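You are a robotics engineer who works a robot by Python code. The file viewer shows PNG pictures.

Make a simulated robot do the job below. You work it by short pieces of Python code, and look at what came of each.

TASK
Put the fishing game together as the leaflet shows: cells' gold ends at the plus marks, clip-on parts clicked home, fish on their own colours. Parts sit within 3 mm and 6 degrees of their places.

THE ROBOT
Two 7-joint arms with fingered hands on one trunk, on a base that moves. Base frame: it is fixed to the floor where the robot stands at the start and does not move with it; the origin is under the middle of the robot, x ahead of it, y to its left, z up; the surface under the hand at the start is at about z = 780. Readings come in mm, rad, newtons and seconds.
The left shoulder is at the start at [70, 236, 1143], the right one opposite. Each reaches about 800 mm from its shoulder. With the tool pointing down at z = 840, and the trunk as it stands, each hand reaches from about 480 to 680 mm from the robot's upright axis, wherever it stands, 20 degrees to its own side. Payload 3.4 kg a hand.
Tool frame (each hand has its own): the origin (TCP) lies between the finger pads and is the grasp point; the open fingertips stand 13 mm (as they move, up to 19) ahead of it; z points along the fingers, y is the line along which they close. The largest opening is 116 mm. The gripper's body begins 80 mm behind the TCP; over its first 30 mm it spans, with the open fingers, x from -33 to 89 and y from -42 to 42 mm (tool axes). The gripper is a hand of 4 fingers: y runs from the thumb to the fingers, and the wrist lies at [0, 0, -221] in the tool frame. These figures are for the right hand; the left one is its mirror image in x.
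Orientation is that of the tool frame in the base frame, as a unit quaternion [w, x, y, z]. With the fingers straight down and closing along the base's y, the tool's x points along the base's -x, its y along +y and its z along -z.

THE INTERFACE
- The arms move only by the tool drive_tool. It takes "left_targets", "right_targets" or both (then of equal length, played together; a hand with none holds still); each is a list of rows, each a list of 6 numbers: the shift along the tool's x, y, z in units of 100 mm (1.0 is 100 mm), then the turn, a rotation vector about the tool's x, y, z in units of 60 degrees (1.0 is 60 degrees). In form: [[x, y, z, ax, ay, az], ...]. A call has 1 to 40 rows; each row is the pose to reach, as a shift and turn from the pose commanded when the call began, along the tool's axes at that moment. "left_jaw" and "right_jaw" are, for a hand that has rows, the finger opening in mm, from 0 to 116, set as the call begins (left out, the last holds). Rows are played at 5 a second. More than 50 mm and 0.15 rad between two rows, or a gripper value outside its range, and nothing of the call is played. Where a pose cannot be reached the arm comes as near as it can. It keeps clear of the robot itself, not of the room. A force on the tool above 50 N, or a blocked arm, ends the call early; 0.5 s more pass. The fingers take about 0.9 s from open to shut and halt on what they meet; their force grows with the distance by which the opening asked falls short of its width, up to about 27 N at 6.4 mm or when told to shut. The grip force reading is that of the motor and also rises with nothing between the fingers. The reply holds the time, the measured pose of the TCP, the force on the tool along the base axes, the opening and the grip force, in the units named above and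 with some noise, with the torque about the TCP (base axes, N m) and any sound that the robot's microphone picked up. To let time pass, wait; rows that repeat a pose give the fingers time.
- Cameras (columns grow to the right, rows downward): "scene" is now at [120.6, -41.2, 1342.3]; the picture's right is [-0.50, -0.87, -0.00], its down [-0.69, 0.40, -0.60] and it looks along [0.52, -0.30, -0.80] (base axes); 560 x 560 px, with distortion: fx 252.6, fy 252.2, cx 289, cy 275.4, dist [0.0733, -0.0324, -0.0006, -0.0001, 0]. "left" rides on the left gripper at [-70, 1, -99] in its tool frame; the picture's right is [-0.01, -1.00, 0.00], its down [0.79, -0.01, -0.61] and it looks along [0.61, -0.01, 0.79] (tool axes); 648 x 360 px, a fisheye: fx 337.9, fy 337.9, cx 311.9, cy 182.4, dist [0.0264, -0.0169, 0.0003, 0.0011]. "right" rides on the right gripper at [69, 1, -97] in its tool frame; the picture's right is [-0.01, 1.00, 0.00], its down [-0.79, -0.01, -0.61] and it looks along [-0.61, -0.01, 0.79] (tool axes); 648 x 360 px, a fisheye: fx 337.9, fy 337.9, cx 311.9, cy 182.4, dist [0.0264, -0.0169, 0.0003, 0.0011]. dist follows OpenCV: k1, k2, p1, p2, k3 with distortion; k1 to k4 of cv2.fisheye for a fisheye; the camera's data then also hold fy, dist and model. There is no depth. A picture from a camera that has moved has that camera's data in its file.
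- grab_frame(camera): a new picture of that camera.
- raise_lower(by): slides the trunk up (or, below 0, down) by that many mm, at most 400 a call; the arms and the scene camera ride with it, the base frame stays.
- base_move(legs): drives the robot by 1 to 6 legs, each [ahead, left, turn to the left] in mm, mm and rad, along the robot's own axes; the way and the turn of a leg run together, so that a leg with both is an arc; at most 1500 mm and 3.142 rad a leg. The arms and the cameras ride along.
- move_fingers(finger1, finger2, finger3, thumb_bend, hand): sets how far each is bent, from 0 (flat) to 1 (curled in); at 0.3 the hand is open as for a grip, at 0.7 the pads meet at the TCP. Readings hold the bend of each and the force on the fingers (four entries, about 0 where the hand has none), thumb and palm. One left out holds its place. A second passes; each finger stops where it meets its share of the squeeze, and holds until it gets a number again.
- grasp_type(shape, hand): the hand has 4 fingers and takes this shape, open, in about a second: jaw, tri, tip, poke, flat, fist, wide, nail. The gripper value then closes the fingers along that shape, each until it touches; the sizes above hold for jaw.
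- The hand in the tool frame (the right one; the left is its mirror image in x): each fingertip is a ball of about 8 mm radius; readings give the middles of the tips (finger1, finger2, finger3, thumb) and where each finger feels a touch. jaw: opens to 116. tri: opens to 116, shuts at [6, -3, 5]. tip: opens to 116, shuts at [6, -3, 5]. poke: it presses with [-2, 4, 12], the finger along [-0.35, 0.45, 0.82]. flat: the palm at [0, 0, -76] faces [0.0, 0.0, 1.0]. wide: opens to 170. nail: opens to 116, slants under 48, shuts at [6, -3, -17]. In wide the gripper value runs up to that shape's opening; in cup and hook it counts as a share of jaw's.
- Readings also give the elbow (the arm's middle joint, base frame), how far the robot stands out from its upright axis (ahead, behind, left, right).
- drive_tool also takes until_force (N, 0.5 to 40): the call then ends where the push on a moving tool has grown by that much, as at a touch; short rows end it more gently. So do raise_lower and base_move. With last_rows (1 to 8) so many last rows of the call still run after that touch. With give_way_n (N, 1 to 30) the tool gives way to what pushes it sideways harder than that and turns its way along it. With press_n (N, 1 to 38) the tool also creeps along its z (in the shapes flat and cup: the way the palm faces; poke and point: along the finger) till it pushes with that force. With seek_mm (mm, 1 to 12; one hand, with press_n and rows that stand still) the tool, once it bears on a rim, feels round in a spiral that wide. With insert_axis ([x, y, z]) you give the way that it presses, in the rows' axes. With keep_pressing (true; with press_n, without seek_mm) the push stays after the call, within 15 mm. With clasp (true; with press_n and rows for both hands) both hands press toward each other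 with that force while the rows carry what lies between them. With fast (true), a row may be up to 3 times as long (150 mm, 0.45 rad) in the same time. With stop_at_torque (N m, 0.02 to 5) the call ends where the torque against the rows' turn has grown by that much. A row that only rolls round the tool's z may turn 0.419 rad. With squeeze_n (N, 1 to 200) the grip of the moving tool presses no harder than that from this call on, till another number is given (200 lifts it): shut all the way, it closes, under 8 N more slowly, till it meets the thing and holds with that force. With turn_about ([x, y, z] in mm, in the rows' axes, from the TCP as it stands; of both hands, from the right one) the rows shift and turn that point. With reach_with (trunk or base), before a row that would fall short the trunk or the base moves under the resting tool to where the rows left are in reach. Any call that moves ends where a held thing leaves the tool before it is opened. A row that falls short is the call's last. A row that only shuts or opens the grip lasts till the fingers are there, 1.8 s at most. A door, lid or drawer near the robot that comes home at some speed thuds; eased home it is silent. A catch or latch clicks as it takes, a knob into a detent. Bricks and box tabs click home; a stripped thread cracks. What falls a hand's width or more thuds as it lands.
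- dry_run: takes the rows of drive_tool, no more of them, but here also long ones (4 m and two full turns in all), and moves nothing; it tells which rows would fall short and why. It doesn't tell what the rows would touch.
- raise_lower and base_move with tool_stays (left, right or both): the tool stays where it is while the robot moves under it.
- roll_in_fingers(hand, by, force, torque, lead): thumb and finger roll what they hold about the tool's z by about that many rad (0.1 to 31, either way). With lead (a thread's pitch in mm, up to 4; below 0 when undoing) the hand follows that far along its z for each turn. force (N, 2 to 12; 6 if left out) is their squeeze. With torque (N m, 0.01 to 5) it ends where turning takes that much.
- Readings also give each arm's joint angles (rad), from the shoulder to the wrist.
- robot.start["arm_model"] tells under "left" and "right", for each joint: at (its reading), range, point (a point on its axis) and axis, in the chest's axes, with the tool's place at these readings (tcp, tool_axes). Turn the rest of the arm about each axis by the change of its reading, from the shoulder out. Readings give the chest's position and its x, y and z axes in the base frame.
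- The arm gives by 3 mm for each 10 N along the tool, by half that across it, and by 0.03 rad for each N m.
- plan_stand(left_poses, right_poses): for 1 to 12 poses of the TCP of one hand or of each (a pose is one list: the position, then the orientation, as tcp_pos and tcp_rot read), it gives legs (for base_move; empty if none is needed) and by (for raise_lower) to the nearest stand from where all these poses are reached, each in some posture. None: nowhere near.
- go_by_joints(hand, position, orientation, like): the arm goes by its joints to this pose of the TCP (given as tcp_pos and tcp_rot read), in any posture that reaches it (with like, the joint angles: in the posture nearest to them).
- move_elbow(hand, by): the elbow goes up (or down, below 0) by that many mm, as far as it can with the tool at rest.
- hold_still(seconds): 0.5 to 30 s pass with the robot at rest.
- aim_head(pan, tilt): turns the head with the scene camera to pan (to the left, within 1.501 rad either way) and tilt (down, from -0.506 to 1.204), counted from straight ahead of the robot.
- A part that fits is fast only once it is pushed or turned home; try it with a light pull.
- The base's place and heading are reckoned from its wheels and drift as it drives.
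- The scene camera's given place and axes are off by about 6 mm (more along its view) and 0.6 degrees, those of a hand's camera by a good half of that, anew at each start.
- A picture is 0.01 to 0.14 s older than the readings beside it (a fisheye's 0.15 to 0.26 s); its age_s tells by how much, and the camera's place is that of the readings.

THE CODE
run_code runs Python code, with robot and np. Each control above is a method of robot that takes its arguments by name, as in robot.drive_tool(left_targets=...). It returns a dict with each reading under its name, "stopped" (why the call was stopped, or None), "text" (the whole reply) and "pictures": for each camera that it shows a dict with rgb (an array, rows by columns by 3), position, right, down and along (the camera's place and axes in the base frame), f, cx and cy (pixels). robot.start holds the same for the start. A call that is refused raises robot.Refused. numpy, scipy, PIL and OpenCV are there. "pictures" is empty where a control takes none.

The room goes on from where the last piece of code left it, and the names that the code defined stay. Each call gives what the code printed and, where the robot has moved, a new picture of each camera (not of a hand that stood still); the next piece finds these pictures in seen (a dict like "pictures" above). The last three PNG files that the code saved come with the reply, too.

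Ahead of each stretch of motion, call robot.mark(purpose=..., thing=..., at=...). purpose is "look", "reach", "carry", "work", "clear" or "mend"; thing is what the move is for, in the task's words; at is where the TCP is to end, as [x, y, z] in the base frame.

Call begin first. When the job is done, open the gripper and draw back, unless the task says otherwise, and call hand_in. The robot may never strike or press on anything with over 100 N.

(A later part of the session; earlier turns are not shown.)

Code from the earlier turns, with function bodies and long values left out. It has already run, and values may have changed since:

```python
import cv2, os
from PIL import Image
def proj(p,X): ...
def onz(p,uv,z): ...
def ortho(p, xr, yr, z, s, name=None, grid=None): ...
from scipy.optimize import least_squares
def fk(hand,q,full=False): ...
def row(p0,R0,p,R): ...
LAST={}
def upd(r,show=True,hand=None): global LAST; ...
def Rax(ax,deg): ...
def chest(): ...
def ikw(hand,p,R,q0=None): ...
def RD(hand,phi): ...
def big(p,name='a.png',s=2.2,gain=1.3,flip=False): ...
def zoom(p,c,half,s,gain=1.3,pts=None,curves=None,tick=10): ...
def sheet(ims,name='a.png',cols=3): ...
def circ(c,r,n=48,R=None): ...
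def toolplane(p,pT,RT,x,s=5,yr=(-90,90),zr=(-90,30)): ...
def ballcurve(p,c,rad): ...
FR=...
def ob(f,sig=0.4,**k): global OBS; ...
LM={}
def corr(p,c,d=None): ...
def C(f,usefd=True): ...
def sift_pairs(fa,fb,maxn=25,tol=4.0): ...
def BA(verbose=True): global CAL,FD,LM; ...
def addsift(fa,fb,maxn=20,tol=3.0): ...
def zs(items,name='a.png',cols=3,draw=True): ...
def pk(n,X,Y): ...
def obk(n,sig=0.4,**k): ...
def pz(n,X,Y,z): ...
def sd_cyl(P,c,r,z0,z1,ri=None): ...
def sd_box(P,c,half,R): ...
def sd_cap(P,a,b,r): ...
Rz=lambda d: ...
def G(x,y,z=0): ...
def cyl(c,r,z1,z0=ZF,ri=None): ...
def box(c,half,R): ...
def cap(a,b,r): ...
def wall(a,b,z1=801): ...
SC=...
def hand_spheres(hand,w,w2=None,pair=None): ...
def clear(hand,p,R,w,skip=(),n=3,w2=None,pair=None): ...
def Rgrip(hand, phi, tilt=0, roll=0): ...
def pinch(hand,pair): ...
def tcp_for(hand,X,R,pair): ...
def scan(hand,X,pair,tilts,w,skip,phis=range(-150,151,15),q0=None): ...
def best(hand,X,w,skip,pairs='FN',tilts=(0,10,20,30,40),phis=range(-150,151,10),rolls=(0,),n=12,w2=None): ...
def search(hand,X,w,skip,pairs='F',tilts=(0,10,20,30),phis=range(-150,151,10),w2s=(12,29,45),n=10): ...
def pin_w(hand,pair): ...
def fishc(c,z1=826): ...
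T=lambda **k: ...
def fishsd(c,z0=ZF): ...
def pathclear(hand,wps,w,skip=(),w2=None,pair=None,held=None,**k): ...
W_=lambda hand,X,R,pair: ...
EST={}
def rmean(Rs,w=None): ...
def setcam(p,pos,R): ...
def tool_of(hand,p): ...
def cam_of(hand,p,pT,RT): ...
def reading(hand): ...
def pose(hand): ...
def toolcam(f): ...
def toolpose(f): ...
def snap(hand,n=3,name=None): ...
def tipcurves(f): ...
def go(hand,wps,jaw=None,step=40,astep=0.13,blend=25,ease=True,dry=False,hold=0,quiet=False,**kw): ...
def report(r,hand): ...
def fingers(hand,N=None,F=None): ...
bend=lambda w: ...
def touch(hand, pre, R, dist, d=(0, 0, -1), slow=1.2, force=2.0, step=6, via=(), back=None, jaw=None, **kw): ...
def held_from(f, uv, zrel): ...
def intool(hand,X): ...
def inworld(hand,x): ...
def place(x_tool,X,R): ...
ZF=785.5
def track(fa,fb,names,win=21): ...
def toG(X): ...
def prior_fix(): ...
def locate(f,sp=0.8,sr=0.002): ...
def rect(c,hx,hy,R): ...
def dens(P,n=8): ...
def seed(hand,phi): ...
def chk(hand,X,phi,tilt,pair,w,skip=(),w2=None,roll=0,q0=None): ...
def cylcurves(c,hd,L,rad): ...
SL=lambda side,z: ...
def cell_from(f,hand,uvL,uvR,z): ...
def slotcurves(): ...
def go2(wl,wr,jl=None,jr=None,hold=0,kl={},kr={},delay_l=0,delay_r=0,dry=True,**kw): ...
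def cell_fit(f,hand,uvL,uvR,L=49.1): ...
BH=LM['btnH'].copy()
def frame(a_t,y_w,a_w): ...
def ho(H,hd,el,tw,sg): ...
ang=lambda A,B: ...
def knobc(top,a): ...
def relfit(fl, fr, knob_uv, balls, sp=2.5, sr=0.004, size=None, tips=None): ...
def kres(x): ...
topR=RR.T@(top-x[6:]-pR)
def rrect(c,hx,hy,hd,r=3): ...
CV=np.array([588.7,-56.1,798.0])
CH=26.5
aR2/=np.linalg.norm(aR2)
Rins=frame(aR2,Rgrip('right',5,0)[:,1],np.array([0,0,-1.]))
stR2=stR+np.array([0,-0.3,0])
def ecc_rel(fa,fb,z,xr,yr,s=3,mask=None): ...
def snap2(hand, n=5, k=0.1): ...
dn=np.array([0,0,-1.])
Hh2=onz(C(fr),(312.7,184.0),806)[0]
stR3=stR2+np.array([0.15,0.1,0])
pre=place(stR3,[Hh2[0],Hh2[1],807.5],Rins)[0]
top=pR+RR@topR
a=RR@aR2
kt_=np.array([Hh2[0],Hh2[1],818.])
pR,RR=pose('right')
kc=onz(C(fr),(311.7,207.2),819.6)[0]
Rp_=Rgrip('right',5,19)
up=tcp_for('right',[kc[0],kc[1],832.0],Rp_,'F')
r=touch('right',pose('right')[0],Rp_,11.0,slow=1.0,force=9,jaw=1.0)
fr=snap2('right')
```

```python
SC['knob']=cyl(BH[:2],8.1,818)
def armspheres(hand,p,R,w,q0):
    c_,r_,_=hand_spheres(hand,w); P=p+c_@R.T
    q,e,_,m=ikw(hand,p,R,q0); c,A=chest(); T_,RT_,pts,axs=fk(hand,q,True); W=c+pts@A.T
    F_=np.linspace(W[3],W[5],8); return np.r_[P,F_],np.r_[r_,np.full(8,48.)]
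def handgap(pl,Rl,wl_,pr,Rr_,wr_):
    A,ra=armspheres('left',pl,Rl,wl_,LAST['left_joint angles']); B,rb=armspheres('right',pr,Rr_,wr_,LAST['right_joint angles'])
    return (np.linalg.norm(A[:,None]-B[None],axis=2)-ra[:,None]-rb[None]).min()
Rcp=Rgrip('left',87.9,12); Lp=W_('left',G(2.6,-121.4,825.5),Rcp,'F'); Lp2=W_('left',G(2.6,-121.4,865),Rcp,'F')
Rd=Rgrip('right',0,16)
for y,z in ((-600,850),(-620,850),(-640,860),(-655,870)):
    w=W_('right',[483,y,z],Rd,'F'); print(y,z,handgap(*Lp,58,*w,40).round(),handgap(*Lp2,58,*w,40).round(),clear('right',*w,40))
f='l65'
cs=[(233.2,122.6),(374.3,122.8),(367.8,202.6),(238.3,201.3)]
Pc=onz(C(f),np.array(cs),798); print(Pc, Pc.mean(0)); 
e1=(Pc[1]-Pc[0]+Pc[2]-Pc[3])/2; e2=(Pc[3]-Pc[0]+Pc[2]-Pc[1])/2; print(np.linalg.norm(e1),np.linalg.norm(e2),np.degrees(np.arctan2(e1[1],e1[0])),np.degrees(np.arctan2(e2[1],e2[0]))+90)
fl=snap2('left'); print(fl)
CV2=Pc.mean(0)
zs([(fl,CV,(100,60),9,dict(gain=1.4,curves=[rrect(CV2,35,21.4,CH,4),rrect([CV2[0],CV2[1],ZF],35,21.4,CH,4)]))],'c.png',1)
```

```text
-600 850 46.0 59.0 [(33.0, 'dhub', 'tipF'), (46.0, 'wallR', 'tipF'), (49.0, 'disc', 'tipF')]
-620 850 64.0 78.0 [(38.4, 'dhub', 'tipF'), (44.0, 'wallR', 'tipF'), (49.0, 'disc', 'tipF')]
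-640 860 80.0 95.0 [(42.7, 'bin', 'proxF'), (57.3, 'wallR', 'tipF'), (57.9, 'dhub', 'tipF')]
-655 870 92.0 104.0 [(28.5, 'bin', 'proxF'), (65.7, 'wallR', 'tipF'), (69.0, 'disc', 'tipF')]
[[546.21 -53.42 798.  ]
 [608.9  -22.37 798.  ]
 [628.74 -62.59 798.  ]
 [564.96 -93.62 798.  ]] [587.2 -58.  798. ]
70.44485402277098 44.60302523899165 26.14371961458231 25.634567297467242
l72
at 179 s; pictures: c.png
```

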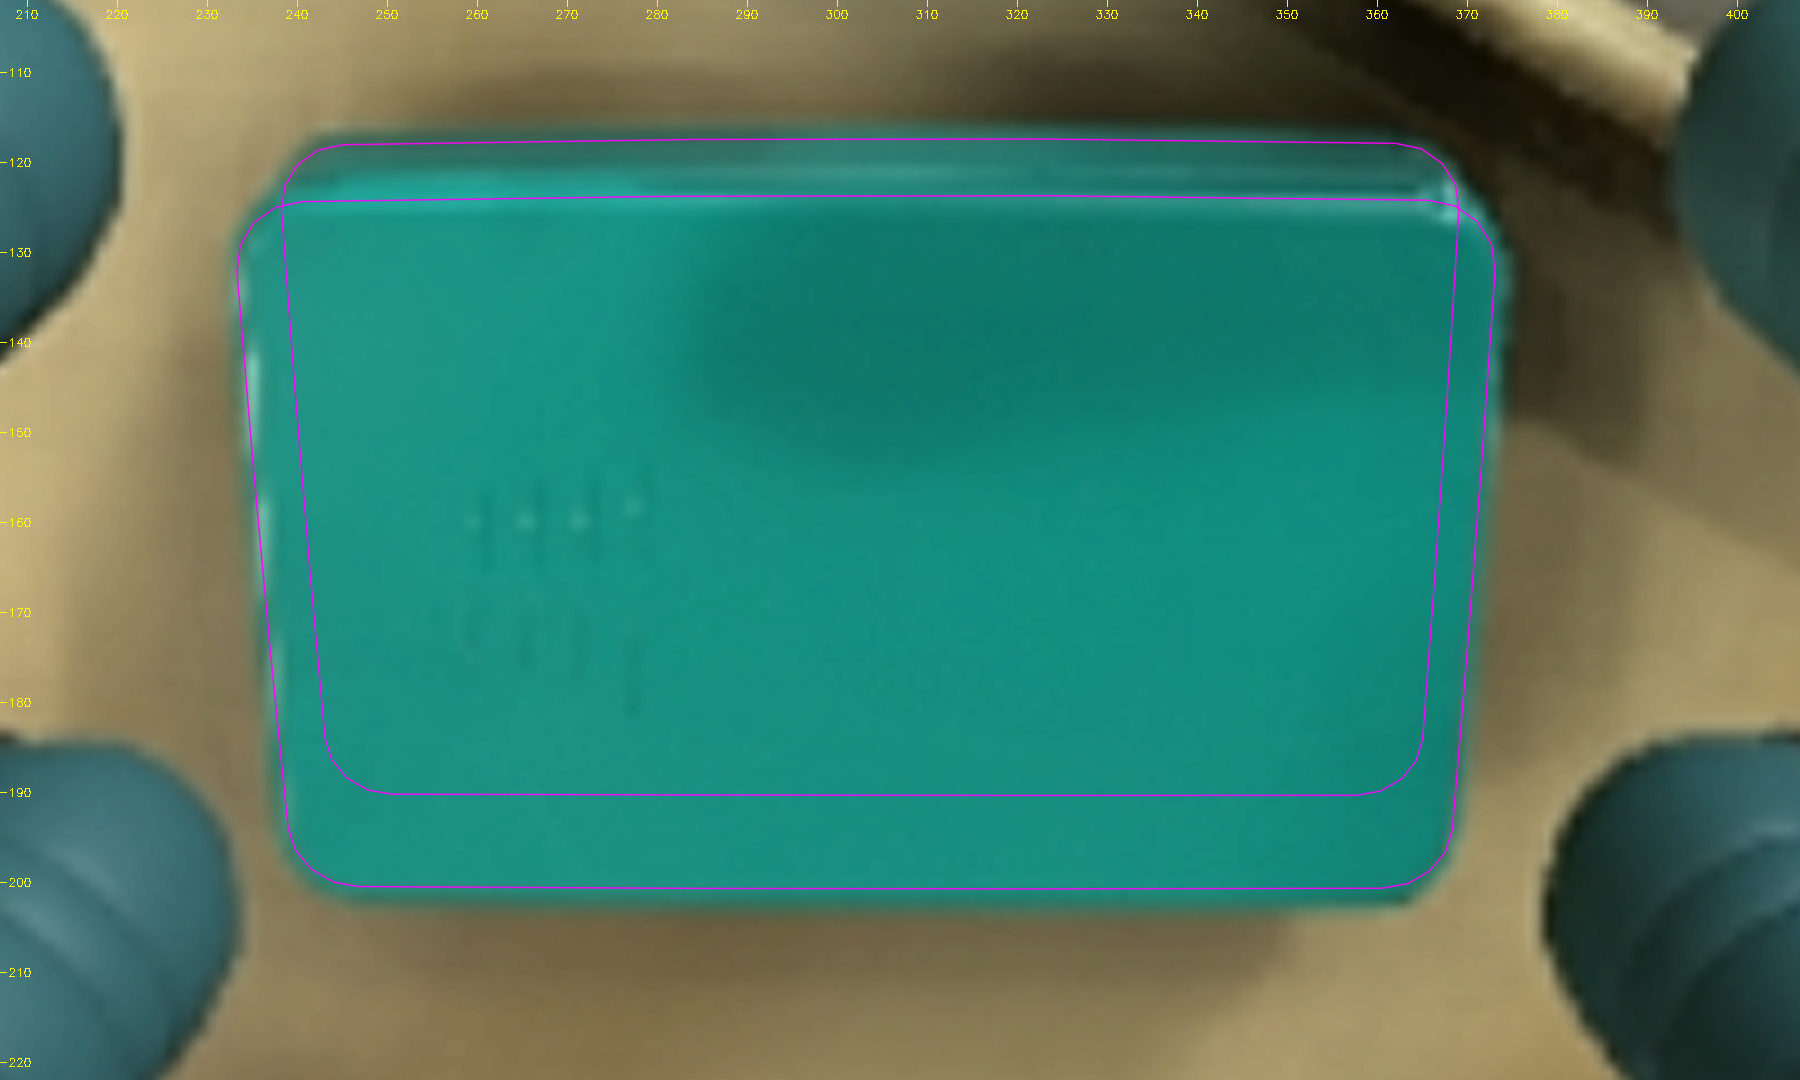

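```python
CV2=np.array([587.4,-58.2,798.]); CH=26.1
im=ortho(C(fl),(560,660),(-70,10),798,12,None,10)
def topx(X,xr=(560,660),yr=(-70,10),s=12): return (int((yr[1]-X[1])*s),int((xr[1]-X[0])*s))
im=np.clip(im*1.4,0,255).astype(np.uint8).copy()
for L_ in (42.3,44.3):
    for wv in (19,-19): cv2.circle(im,topx(CV2+Rz(CH)@[L_,wv,0]),int(7.5*12),(255,0,255),1)
Image.fromarray(im).save('a.png')
im=ortho(C('l23'),(560,660),(-70,10),798,12,'b.png',10)
```

```text
at 179 s; pictures: a.png, b.png
```

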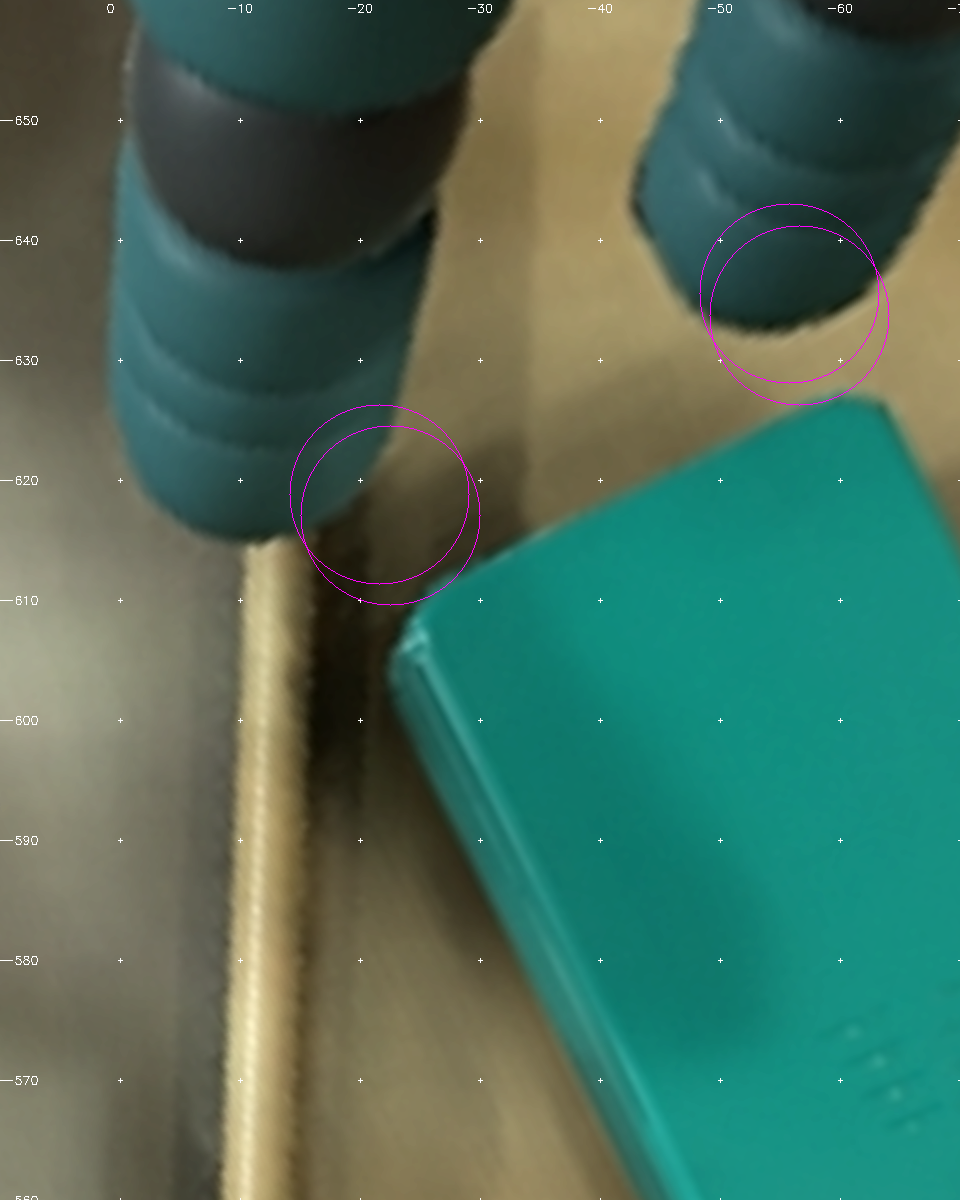

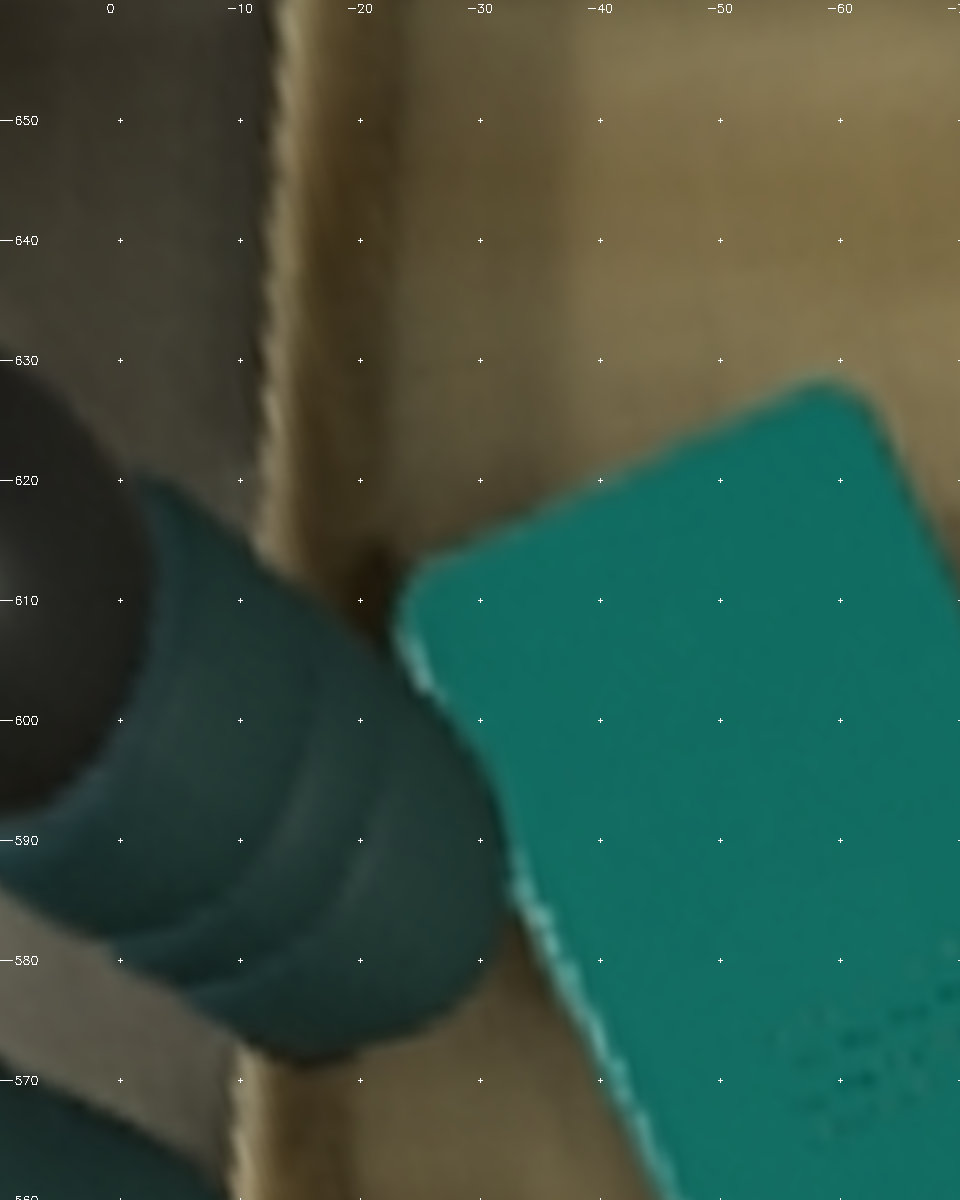

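```python
SC['cover']=box([CV2[0],CV2[1],791.75],[35.3,22.1,6.25],Rz(CH))
Rcv=Rgrip('left',CH-90,23); OFF=15.5
gX=CV2+Rz(CH-90)@[OFF,0,0]
g1=W_('left',[gX[0],gX[1],818],Rcv,'F'); g2=W_('left',[gX[0],gX[1],799.5],Rcv,'F')
chk('left',[gX[0],gX[1],795.2],CH-90,23,'F',76.5,('floor',))
pR,RR=pose('right'); wait=W_('right',[483,-606,850],Rd,'F')
wr=[(pR+[0,-2,30],RR),(wait[0]+[-25,40,22],Rd),wait]
print(pathclear('right',wr,42))
robot.mark(purpose='reach',thing='cover',at=[float(v) for v in tcp_for('left',[gX[0],gX[1],795.2],Rcv,'F')])
EL=pose('left')
r=go2([g1,g2],wr,jl=76.5,jr=42,hold=1,kl=dict(step=9,astep=0.06,blend=8))
EST['left']=g2
fl=snap2('left'); fr=snap2('right'); print(fl,fr,pin_w('left','F'))
zs([(fl,(308,165),(135,75),6.5,dict(gain=1.5,curves=[rrect(CV2,35.3,22.1,CH,4)]+tipcurves(fl)))],'c.png',1)
big(FR[fr][1],'b.png',gain=1.5)
```

```text
left F phi -64 tilt 23 [(3.2, 'cover', 'tipF'), (4.8, 'wallL', 'tipN'), (13.9, 'rB', 'proxF')] ik 0.39 [ 1.44  0.49 -1.82  1.25  1.43 -1.62 -1.88]
[(17.2, 'rim', 'tipF', [363.0, -416.0, 845.0]), (18.6, 'knob', 'tipF', [363.0, -416.0, 845.0]), (20.3, 'deck', 'tipF', [363.0, -416.0, 845.0]), (25.2, 'wN', 'tipF', [363.0, -416.0, 845.0])]
t 181.7 left [588.5 -60.9 810.7] F [-1.1, 0.0, 0.4] w 75.6 gf 0.0 ff [0.0, 0.0, 0.0, 0.0, 0.0, 0.0]
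  rows 9 err [ 1.12 -2.73 -0.83] q [1.382, 0.511, -1.721, 1.267, 1.354, -1.669, -1.883]
t 181.7 right [ 465.9 -606.5  857.8] F [0.2, 1.2, 0.6] w 40.5 gf 0.0 ff [0.0, 0.0, 0.0, 0.0, 0.1, 0.0]
  rows 9 err [-0.21 -0.5  -2.24] q [1.307, 1.178, -1.51, 1.85, 1.599, -1.642, -0.897]
l73 r74 [594.31 -72.31 799.33]
at 182 s; pictures: scene, right, left, c.png, b.png
```

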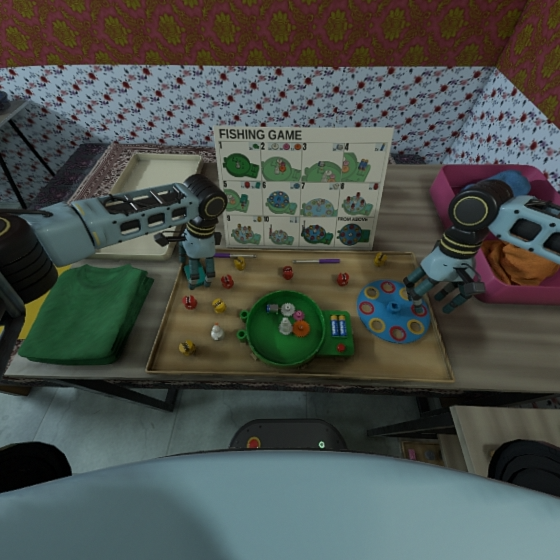

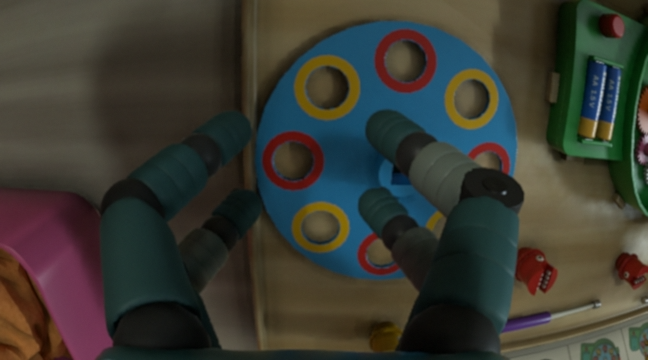

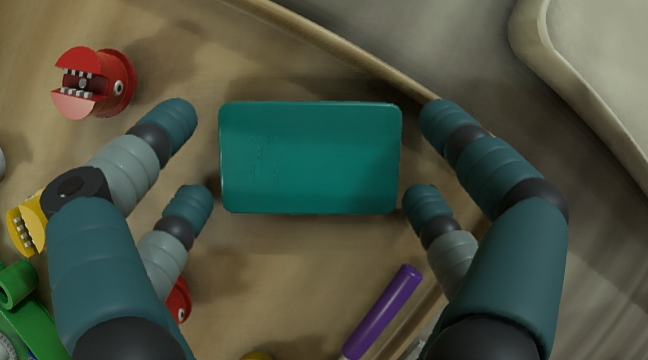

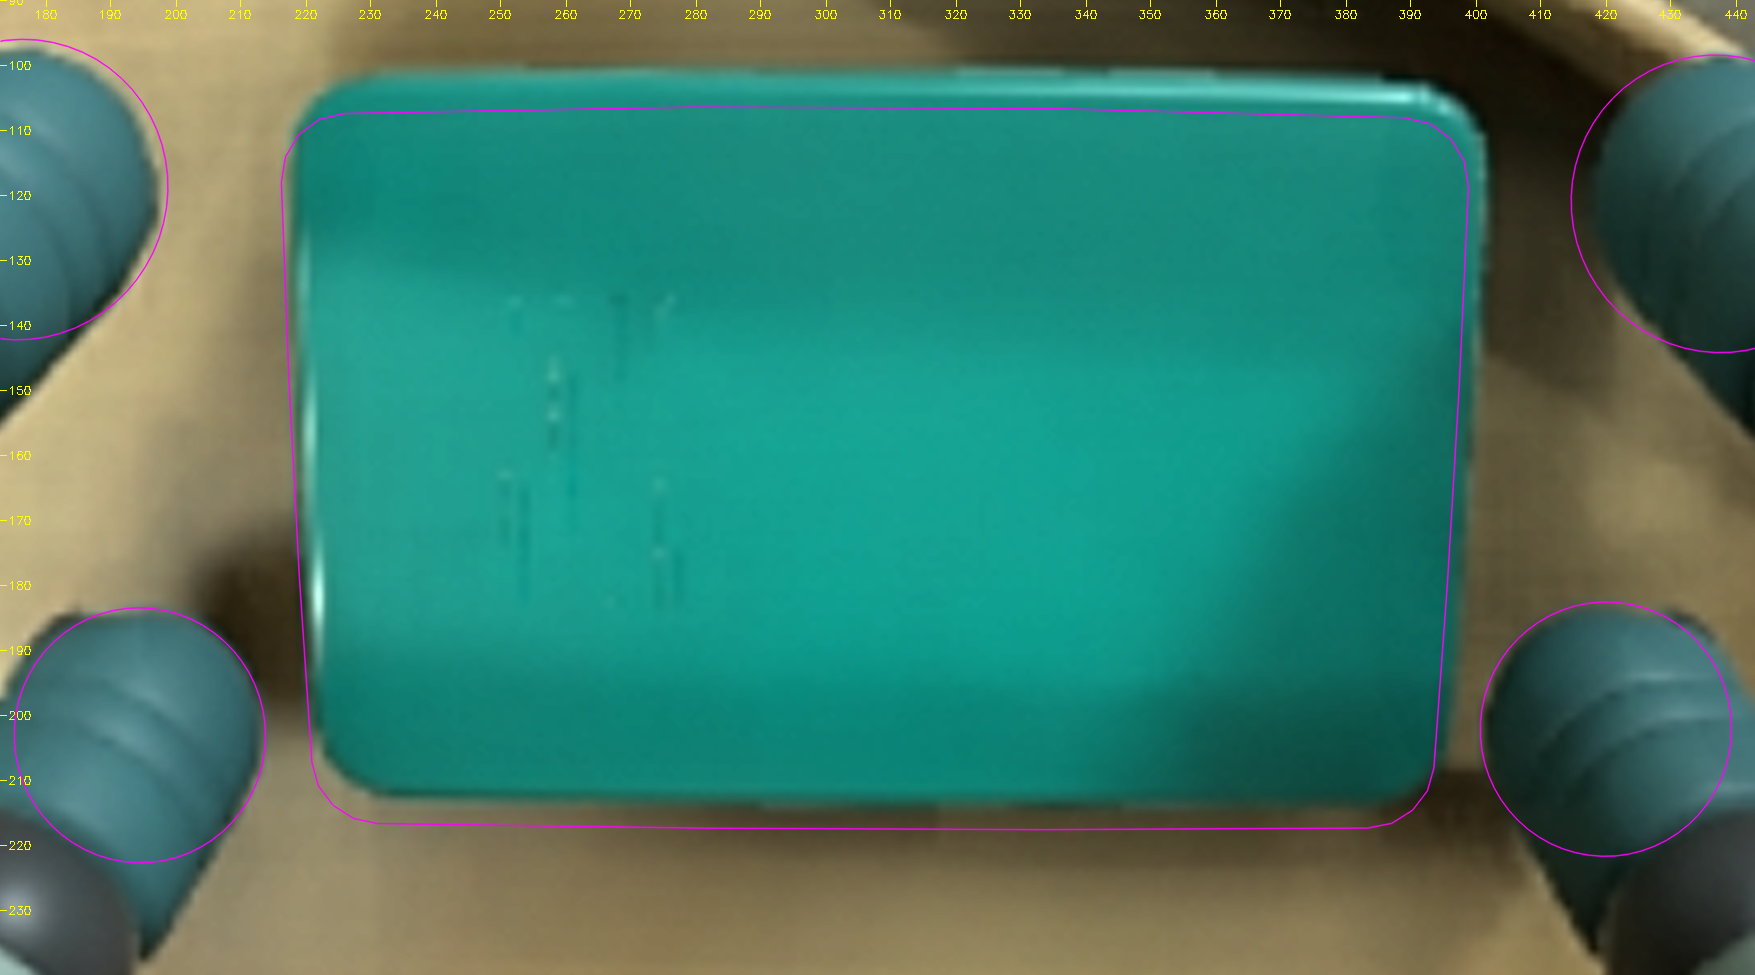

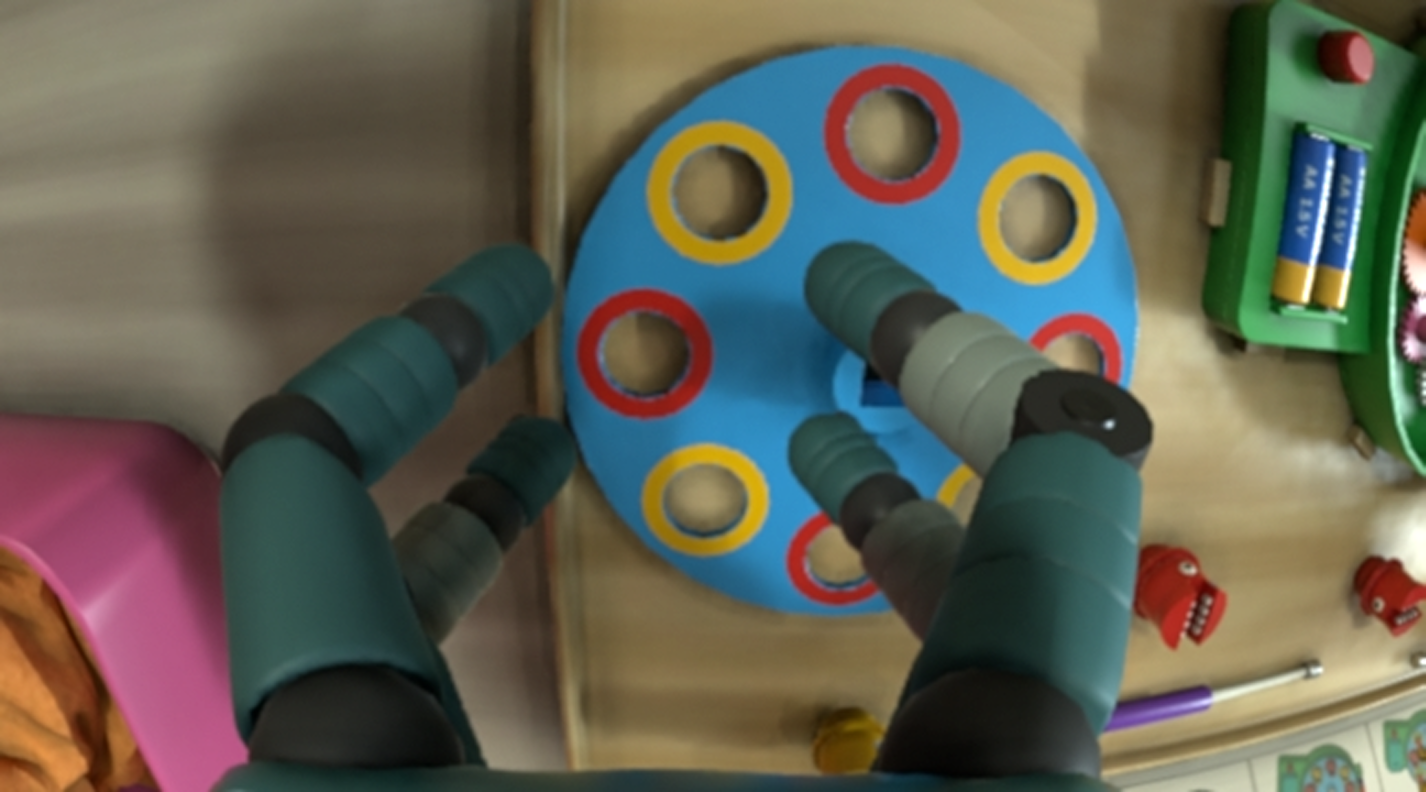

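```python
def teal(f):
    im=FR[f][1]['rgb'].astype(np.float32); R_,G_,B_=im[...,0],im[...,1],im[...,2]
    return (np.minimum(G_,B_*1.15)-R_)/(G_+R_+10)
def edgepts(f,score,seedpx,thr):
    s=cv2.resize(score,None,fx=4,fy=4,interpolation=cv2.INTER_CUBIC); m=(s>thr).astype(np.uint8)
    m=cv2.morphologyEx(m,cv2.MORPH_OPEN,np.ones((5,5),np.uint8)); n,l=cv2.connectedComponents(m); k=l[int(seedpx[1]*4),int(seedpx[0]*4)]
    cs,_=cv2.findContours((l==k).astype(np.uint8),cv2.RETR_EXTERNAL,cv2.CHAIN_APPROX_NONE); c=max(cs,key=len)[:,0].astype(float)
    return (c+0.5)/4-0.5
def sd_rr(P,c,hx,hy,hd,r):
    q=np.abs((P[:,:2]-c[:2])@Rz(hd)[:2,:2])-[hx-r,hy-r]; return np.linalg.norm(np.maximum(q,0),axis=1)+np.minimum(q.max(1),0)-r
E=edgepts(fl,teal(fl),(310,160),0.3)[::4]; P=onz(C(fl),E,797.3)
s=least_squares(lambda x:sd_rr(P,x[:2],x[2],x[3],x[4],x[5]),[CV2[0],CV2[1],35.3,22.1,CH,5],loss='soft_l1',f_scale=0.2); print(s.x,np.std(s.fun),len(P))
cvx=s.x.copy(); print('pinch rel cover',Rz(cvx[4]).T@(pin_w('left','F')-[cvx[0],cvx[1],798]))
zs([(fl,(308,160),(125,68),7,dict(gain=1.5,curves=[rrect([cvx[0],cvx[1],797.3],cvx[2],cvx[3],cvx[4],cvx[5])]))],'c.png',1)
zs([('r74',BH+[0,0,6],25,14,dict(gain=1.8,curves=knobc(BH+[0,0,12],dn)[:3],pts=[LM['k1'],LM['k2']])),('r74',G(2.6,-121.4,812),50,7,dict(gain=1.8,pts=[LM['k1'],LM['k2'],LM['k3']]))],'a.png',2)
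```

```text
[594.45 -57.74  41.15  26.68  26.04   4.95] 0.06155266094823894 585
pinch rel cover [ -6.52 -13.03   1.33]
at 182 s; pictures: c.png, a.png
```

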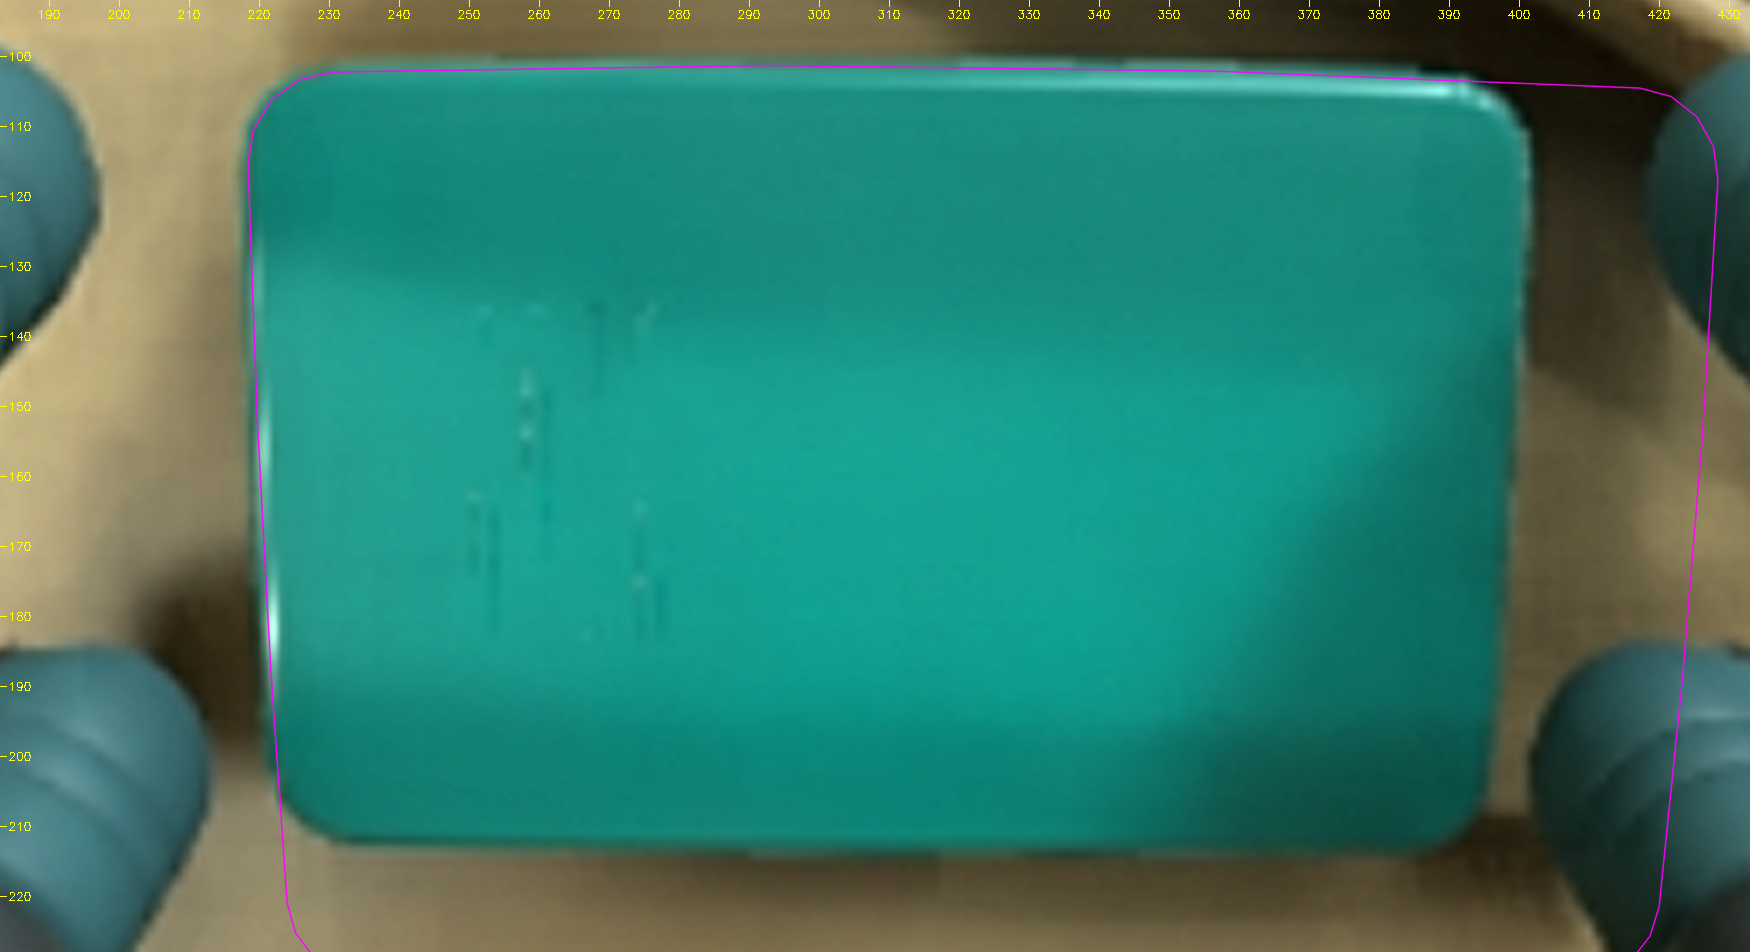

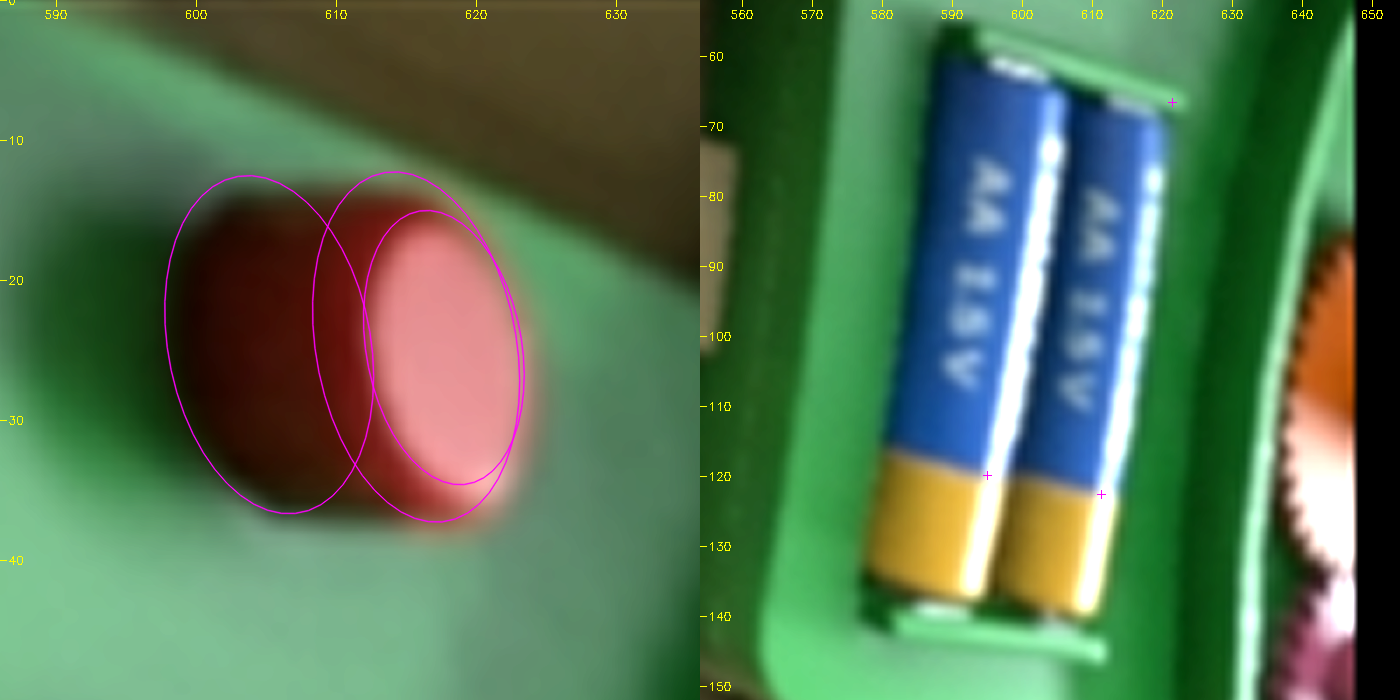

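```python
from scipy.ndimage import map_coordinates, gaussian_filter1d
def snapedge(f,curve,rng=6,score=None,sign=0,minq=0.0):
    uv=proj(C(f),curve); t=np.gradient(uv,axis=0); ok=np.linalg.norm(t,axis=1)>1e-6; uv=uv[ok]; t=t[ok]; t/=np.linalg.norm(t,axis=1)[:,None]; n=np.c_[t[:,1],-t[:,0]]
    if np.mean(np.sum(n*(uv-uv.mean(0)),1))<0: n=-n
    s=np.arange(-rng,rng+.01,0.1); im=FR[f][1]['rgb'].astype(np.float32) if score is None else score[...,None]
    prof=0
    for o in (-1,0,1):
        Q=uv[:,None]+s[None,:,None]*n[:,None]+o*t[:,None]
        prof=prof+np.stack([map_coordinates(im[...,c],[Q[...,1],Q[...,0]],order=1,mode='nearest') for c in range(im.shape[2])],-1)/3
    g=gaussian_filter1d(prof,6,axis=1,order=1)*10; m=np.linalg.norm(g,axis=2) if sign==0 else sign*g[...,0]
    i=m.argmax(1); q=m.max(1); good=(i>3)&(i<len(s)-4)&(q>minq)
    return (uv+s[i][:,None]*n)[good],q[good]
def even(P,d=1.5):
    L=np.r_[0,np.cumsum(np.linalg.norm(np.diff(P,axis=0),axis=1))]; s=np.arange(0,L[-1],d); return np.stack([np.interp(s,L,P[:,k]) for k in range(3)],1)
def coverfit(f,x0,z,free=True,rng=7):
    x=np.array(x0,float); im=FR[f][1]['rgb'].astype(np.float32); sc=im[...,2]+0.3*im[...,1]-1.3*im[...,0]
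    for it in range(3):
        E,q=snapedge(f,even(rrect([x[0],x[1],z],x[2],x[3],x[4],x[5])),rng if it==0 else 3,sc,-1,4); P=onz(C(f),E,z)
        s=least_squares(lambda y:np.r_[sd_rr(P,y[:2],y[2],y[3],y[4],y[5]),(y[[2,3,5]]-np.array(x0)[[2,3,5]])*(0.05 if free else 10)],x,loss='cauchy',f_scale=0.2); x=s.x
    print(x,'mad',np.median(abs(s.fun)),len(P)); return x
cvx=coverfit(fl,[587.4,-56,35.3,22.1,CH,5],797.3); print('pinch rel cover',Rz(cvx[4]).T@(pin_w('left','F')-[cvx[0],cvx[1],798]))
coverfit('l72',[587.4,-58.2,35.3,22.1,CH,5],797.3)
zs([(fl,(308,160),(125,68),7,dict(gain=1.5,curves=[rrect([cvx[0],cvx[1],797.3],cvx[2],cvx[3],cvx[4],cvx[5])]))],'c.png',1)
```

```text
[587.23 -56.24  35.66  22.4   25.98   5.19] mad 0.05120287435200188 149
pinch rel cover [ -0.67 -17.54   1.33]
[586.79 -57.06  35.51  23.98  26.21   5.67] mad 0.058797285563423785 153
at 182 s; pictures: c.png
```

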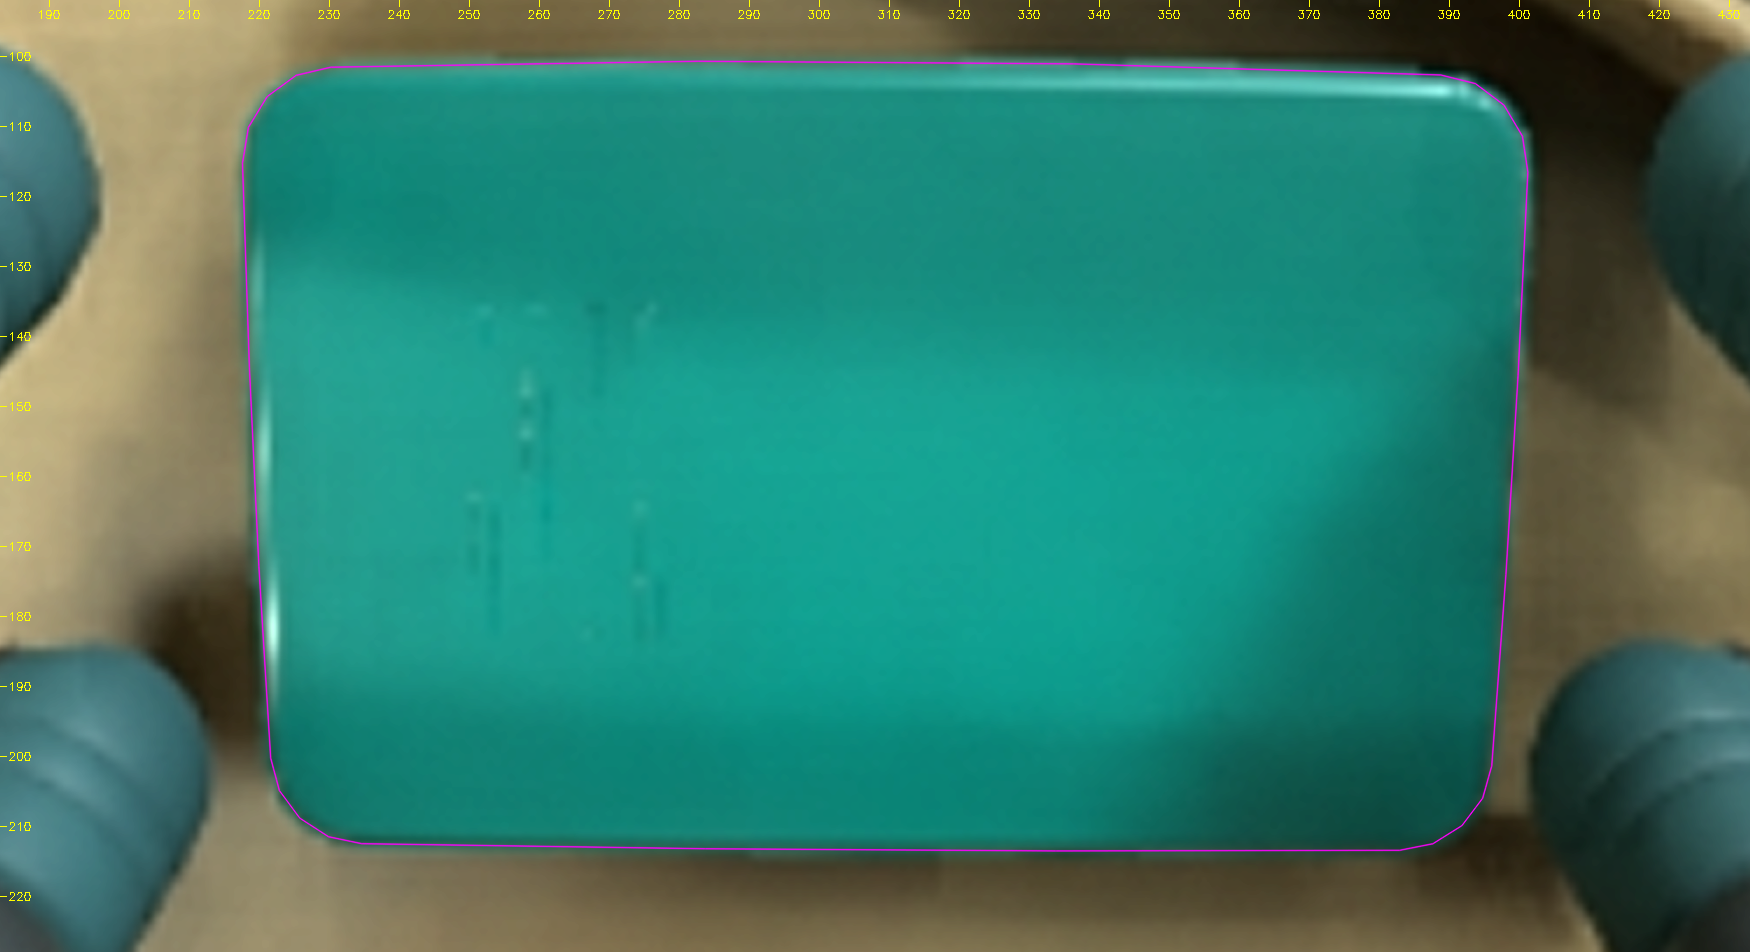

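```python
cvx=coverfit(fl,[587.2,-56.2,35,22,26,5],799.4); CH=cvx[4]
gX=np.r_[cvx[:2],796.2]+Rz(CH-90)@[15.2,0,0]; Rcv=Rgrip('left',CH-90,23)
tg=W_('left',gX,Rcv,'F'); r=go('left',[tg],ease=False,step=3); EST['left']=tg
print(bend(67),bend(50))
r=fingers('left',F=0.535)
p0,R0=pose('left')
rows=[[float(v) for v in row(p0,R0,p0+[0,0,z],R0)] for z in (1.5,4,7,7,7,7)]
robot.mark(purpose='carry',thing='cover',at=[float(v) for v in tcp_for('left',G(2.6,-121.4+15.2,816.7),Rgrip('left',87.9,23),'F')])
if min(r['left_finger forces'][1:3])>3:
    r=robot.drive_tool(left_targets=rows); upd(r,False); report(r,'left'); EST['left']=(p0+[0,0,7],R0); print(r['left_fingertips'])
fl=snap2('left'); print(fl)
cz=np.r_[cvx[:2],799.4+7]
zs([(fl,(308,160),(125,68),7,dict(gain=1.5,curves=[rrect(cz,35,22,CH,5)]))],'c.png',1)
```

```text
[587.07 -55.9   35.07  22.04  25.98   5.12] mad 0.05691059769096496 147
t 182.4 left [587.6 -56.3 807.7] F [0.2, -0.8, 1.1] w 75.6 gf 0.1 ff [0.0, 0.0, 0.0, 0.0, 0.1, 0.1]
  rows 2 err [ 0.67 -0.7  -0.53] [-0.07  0.06 -0.1 ] q [1.377, 0.515, -1.724, 1.265, 1.349, -1.662, -1.895]
0.4699421965317919 0.5289017341040462
t 183.3 left [587.6 -56.2 807.7] F [0.1, -0.1, -0.8] w 76.4 gf 7.6 ff [0.0, 7.5, 7.9, 0.0, 0.1, 0.0]
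  >> left_mean force: [0.22, 0.05, 0.02]
  >> left_touch: [-, [18.0, 33.5, 4.8], [18.7, -35.6, 4.7], -]
  >> right_mean force: [0.11, 0.29, -0.05]
  tips [[-19.2, 45.2, 4.4], [19.2, 40.1, 4.4], [19.1, -40.7, 5.4], [-18.1, -45.3, 5.4]] [0.44, 0.48, 0.47, 0.44]
t 184.6 left [588.  -55.9 813.9] F [0.3, 0.1, -0.7] w 76.4 gf 7.8 ff [0.1, 7.6, 7.6, 0.1, 0.0, 0.0]
  >> left_mean force: [0.08, -0.38, -0.23]
  >> left_touch: [-, [17.0, 34.2, 5.1], [18.6, -36.0, 4.5], -]
  >> right_mean force: [-0.26, -0.38, -0.01]
[[-19.2, 45.2, 4.4], [19.2, 40.1, 4.4], [19.1, -40.7, 5.4], [-18.1, -45.3, 5.4]]
l75
at 185 s; pictures: scene, left, c.png
```

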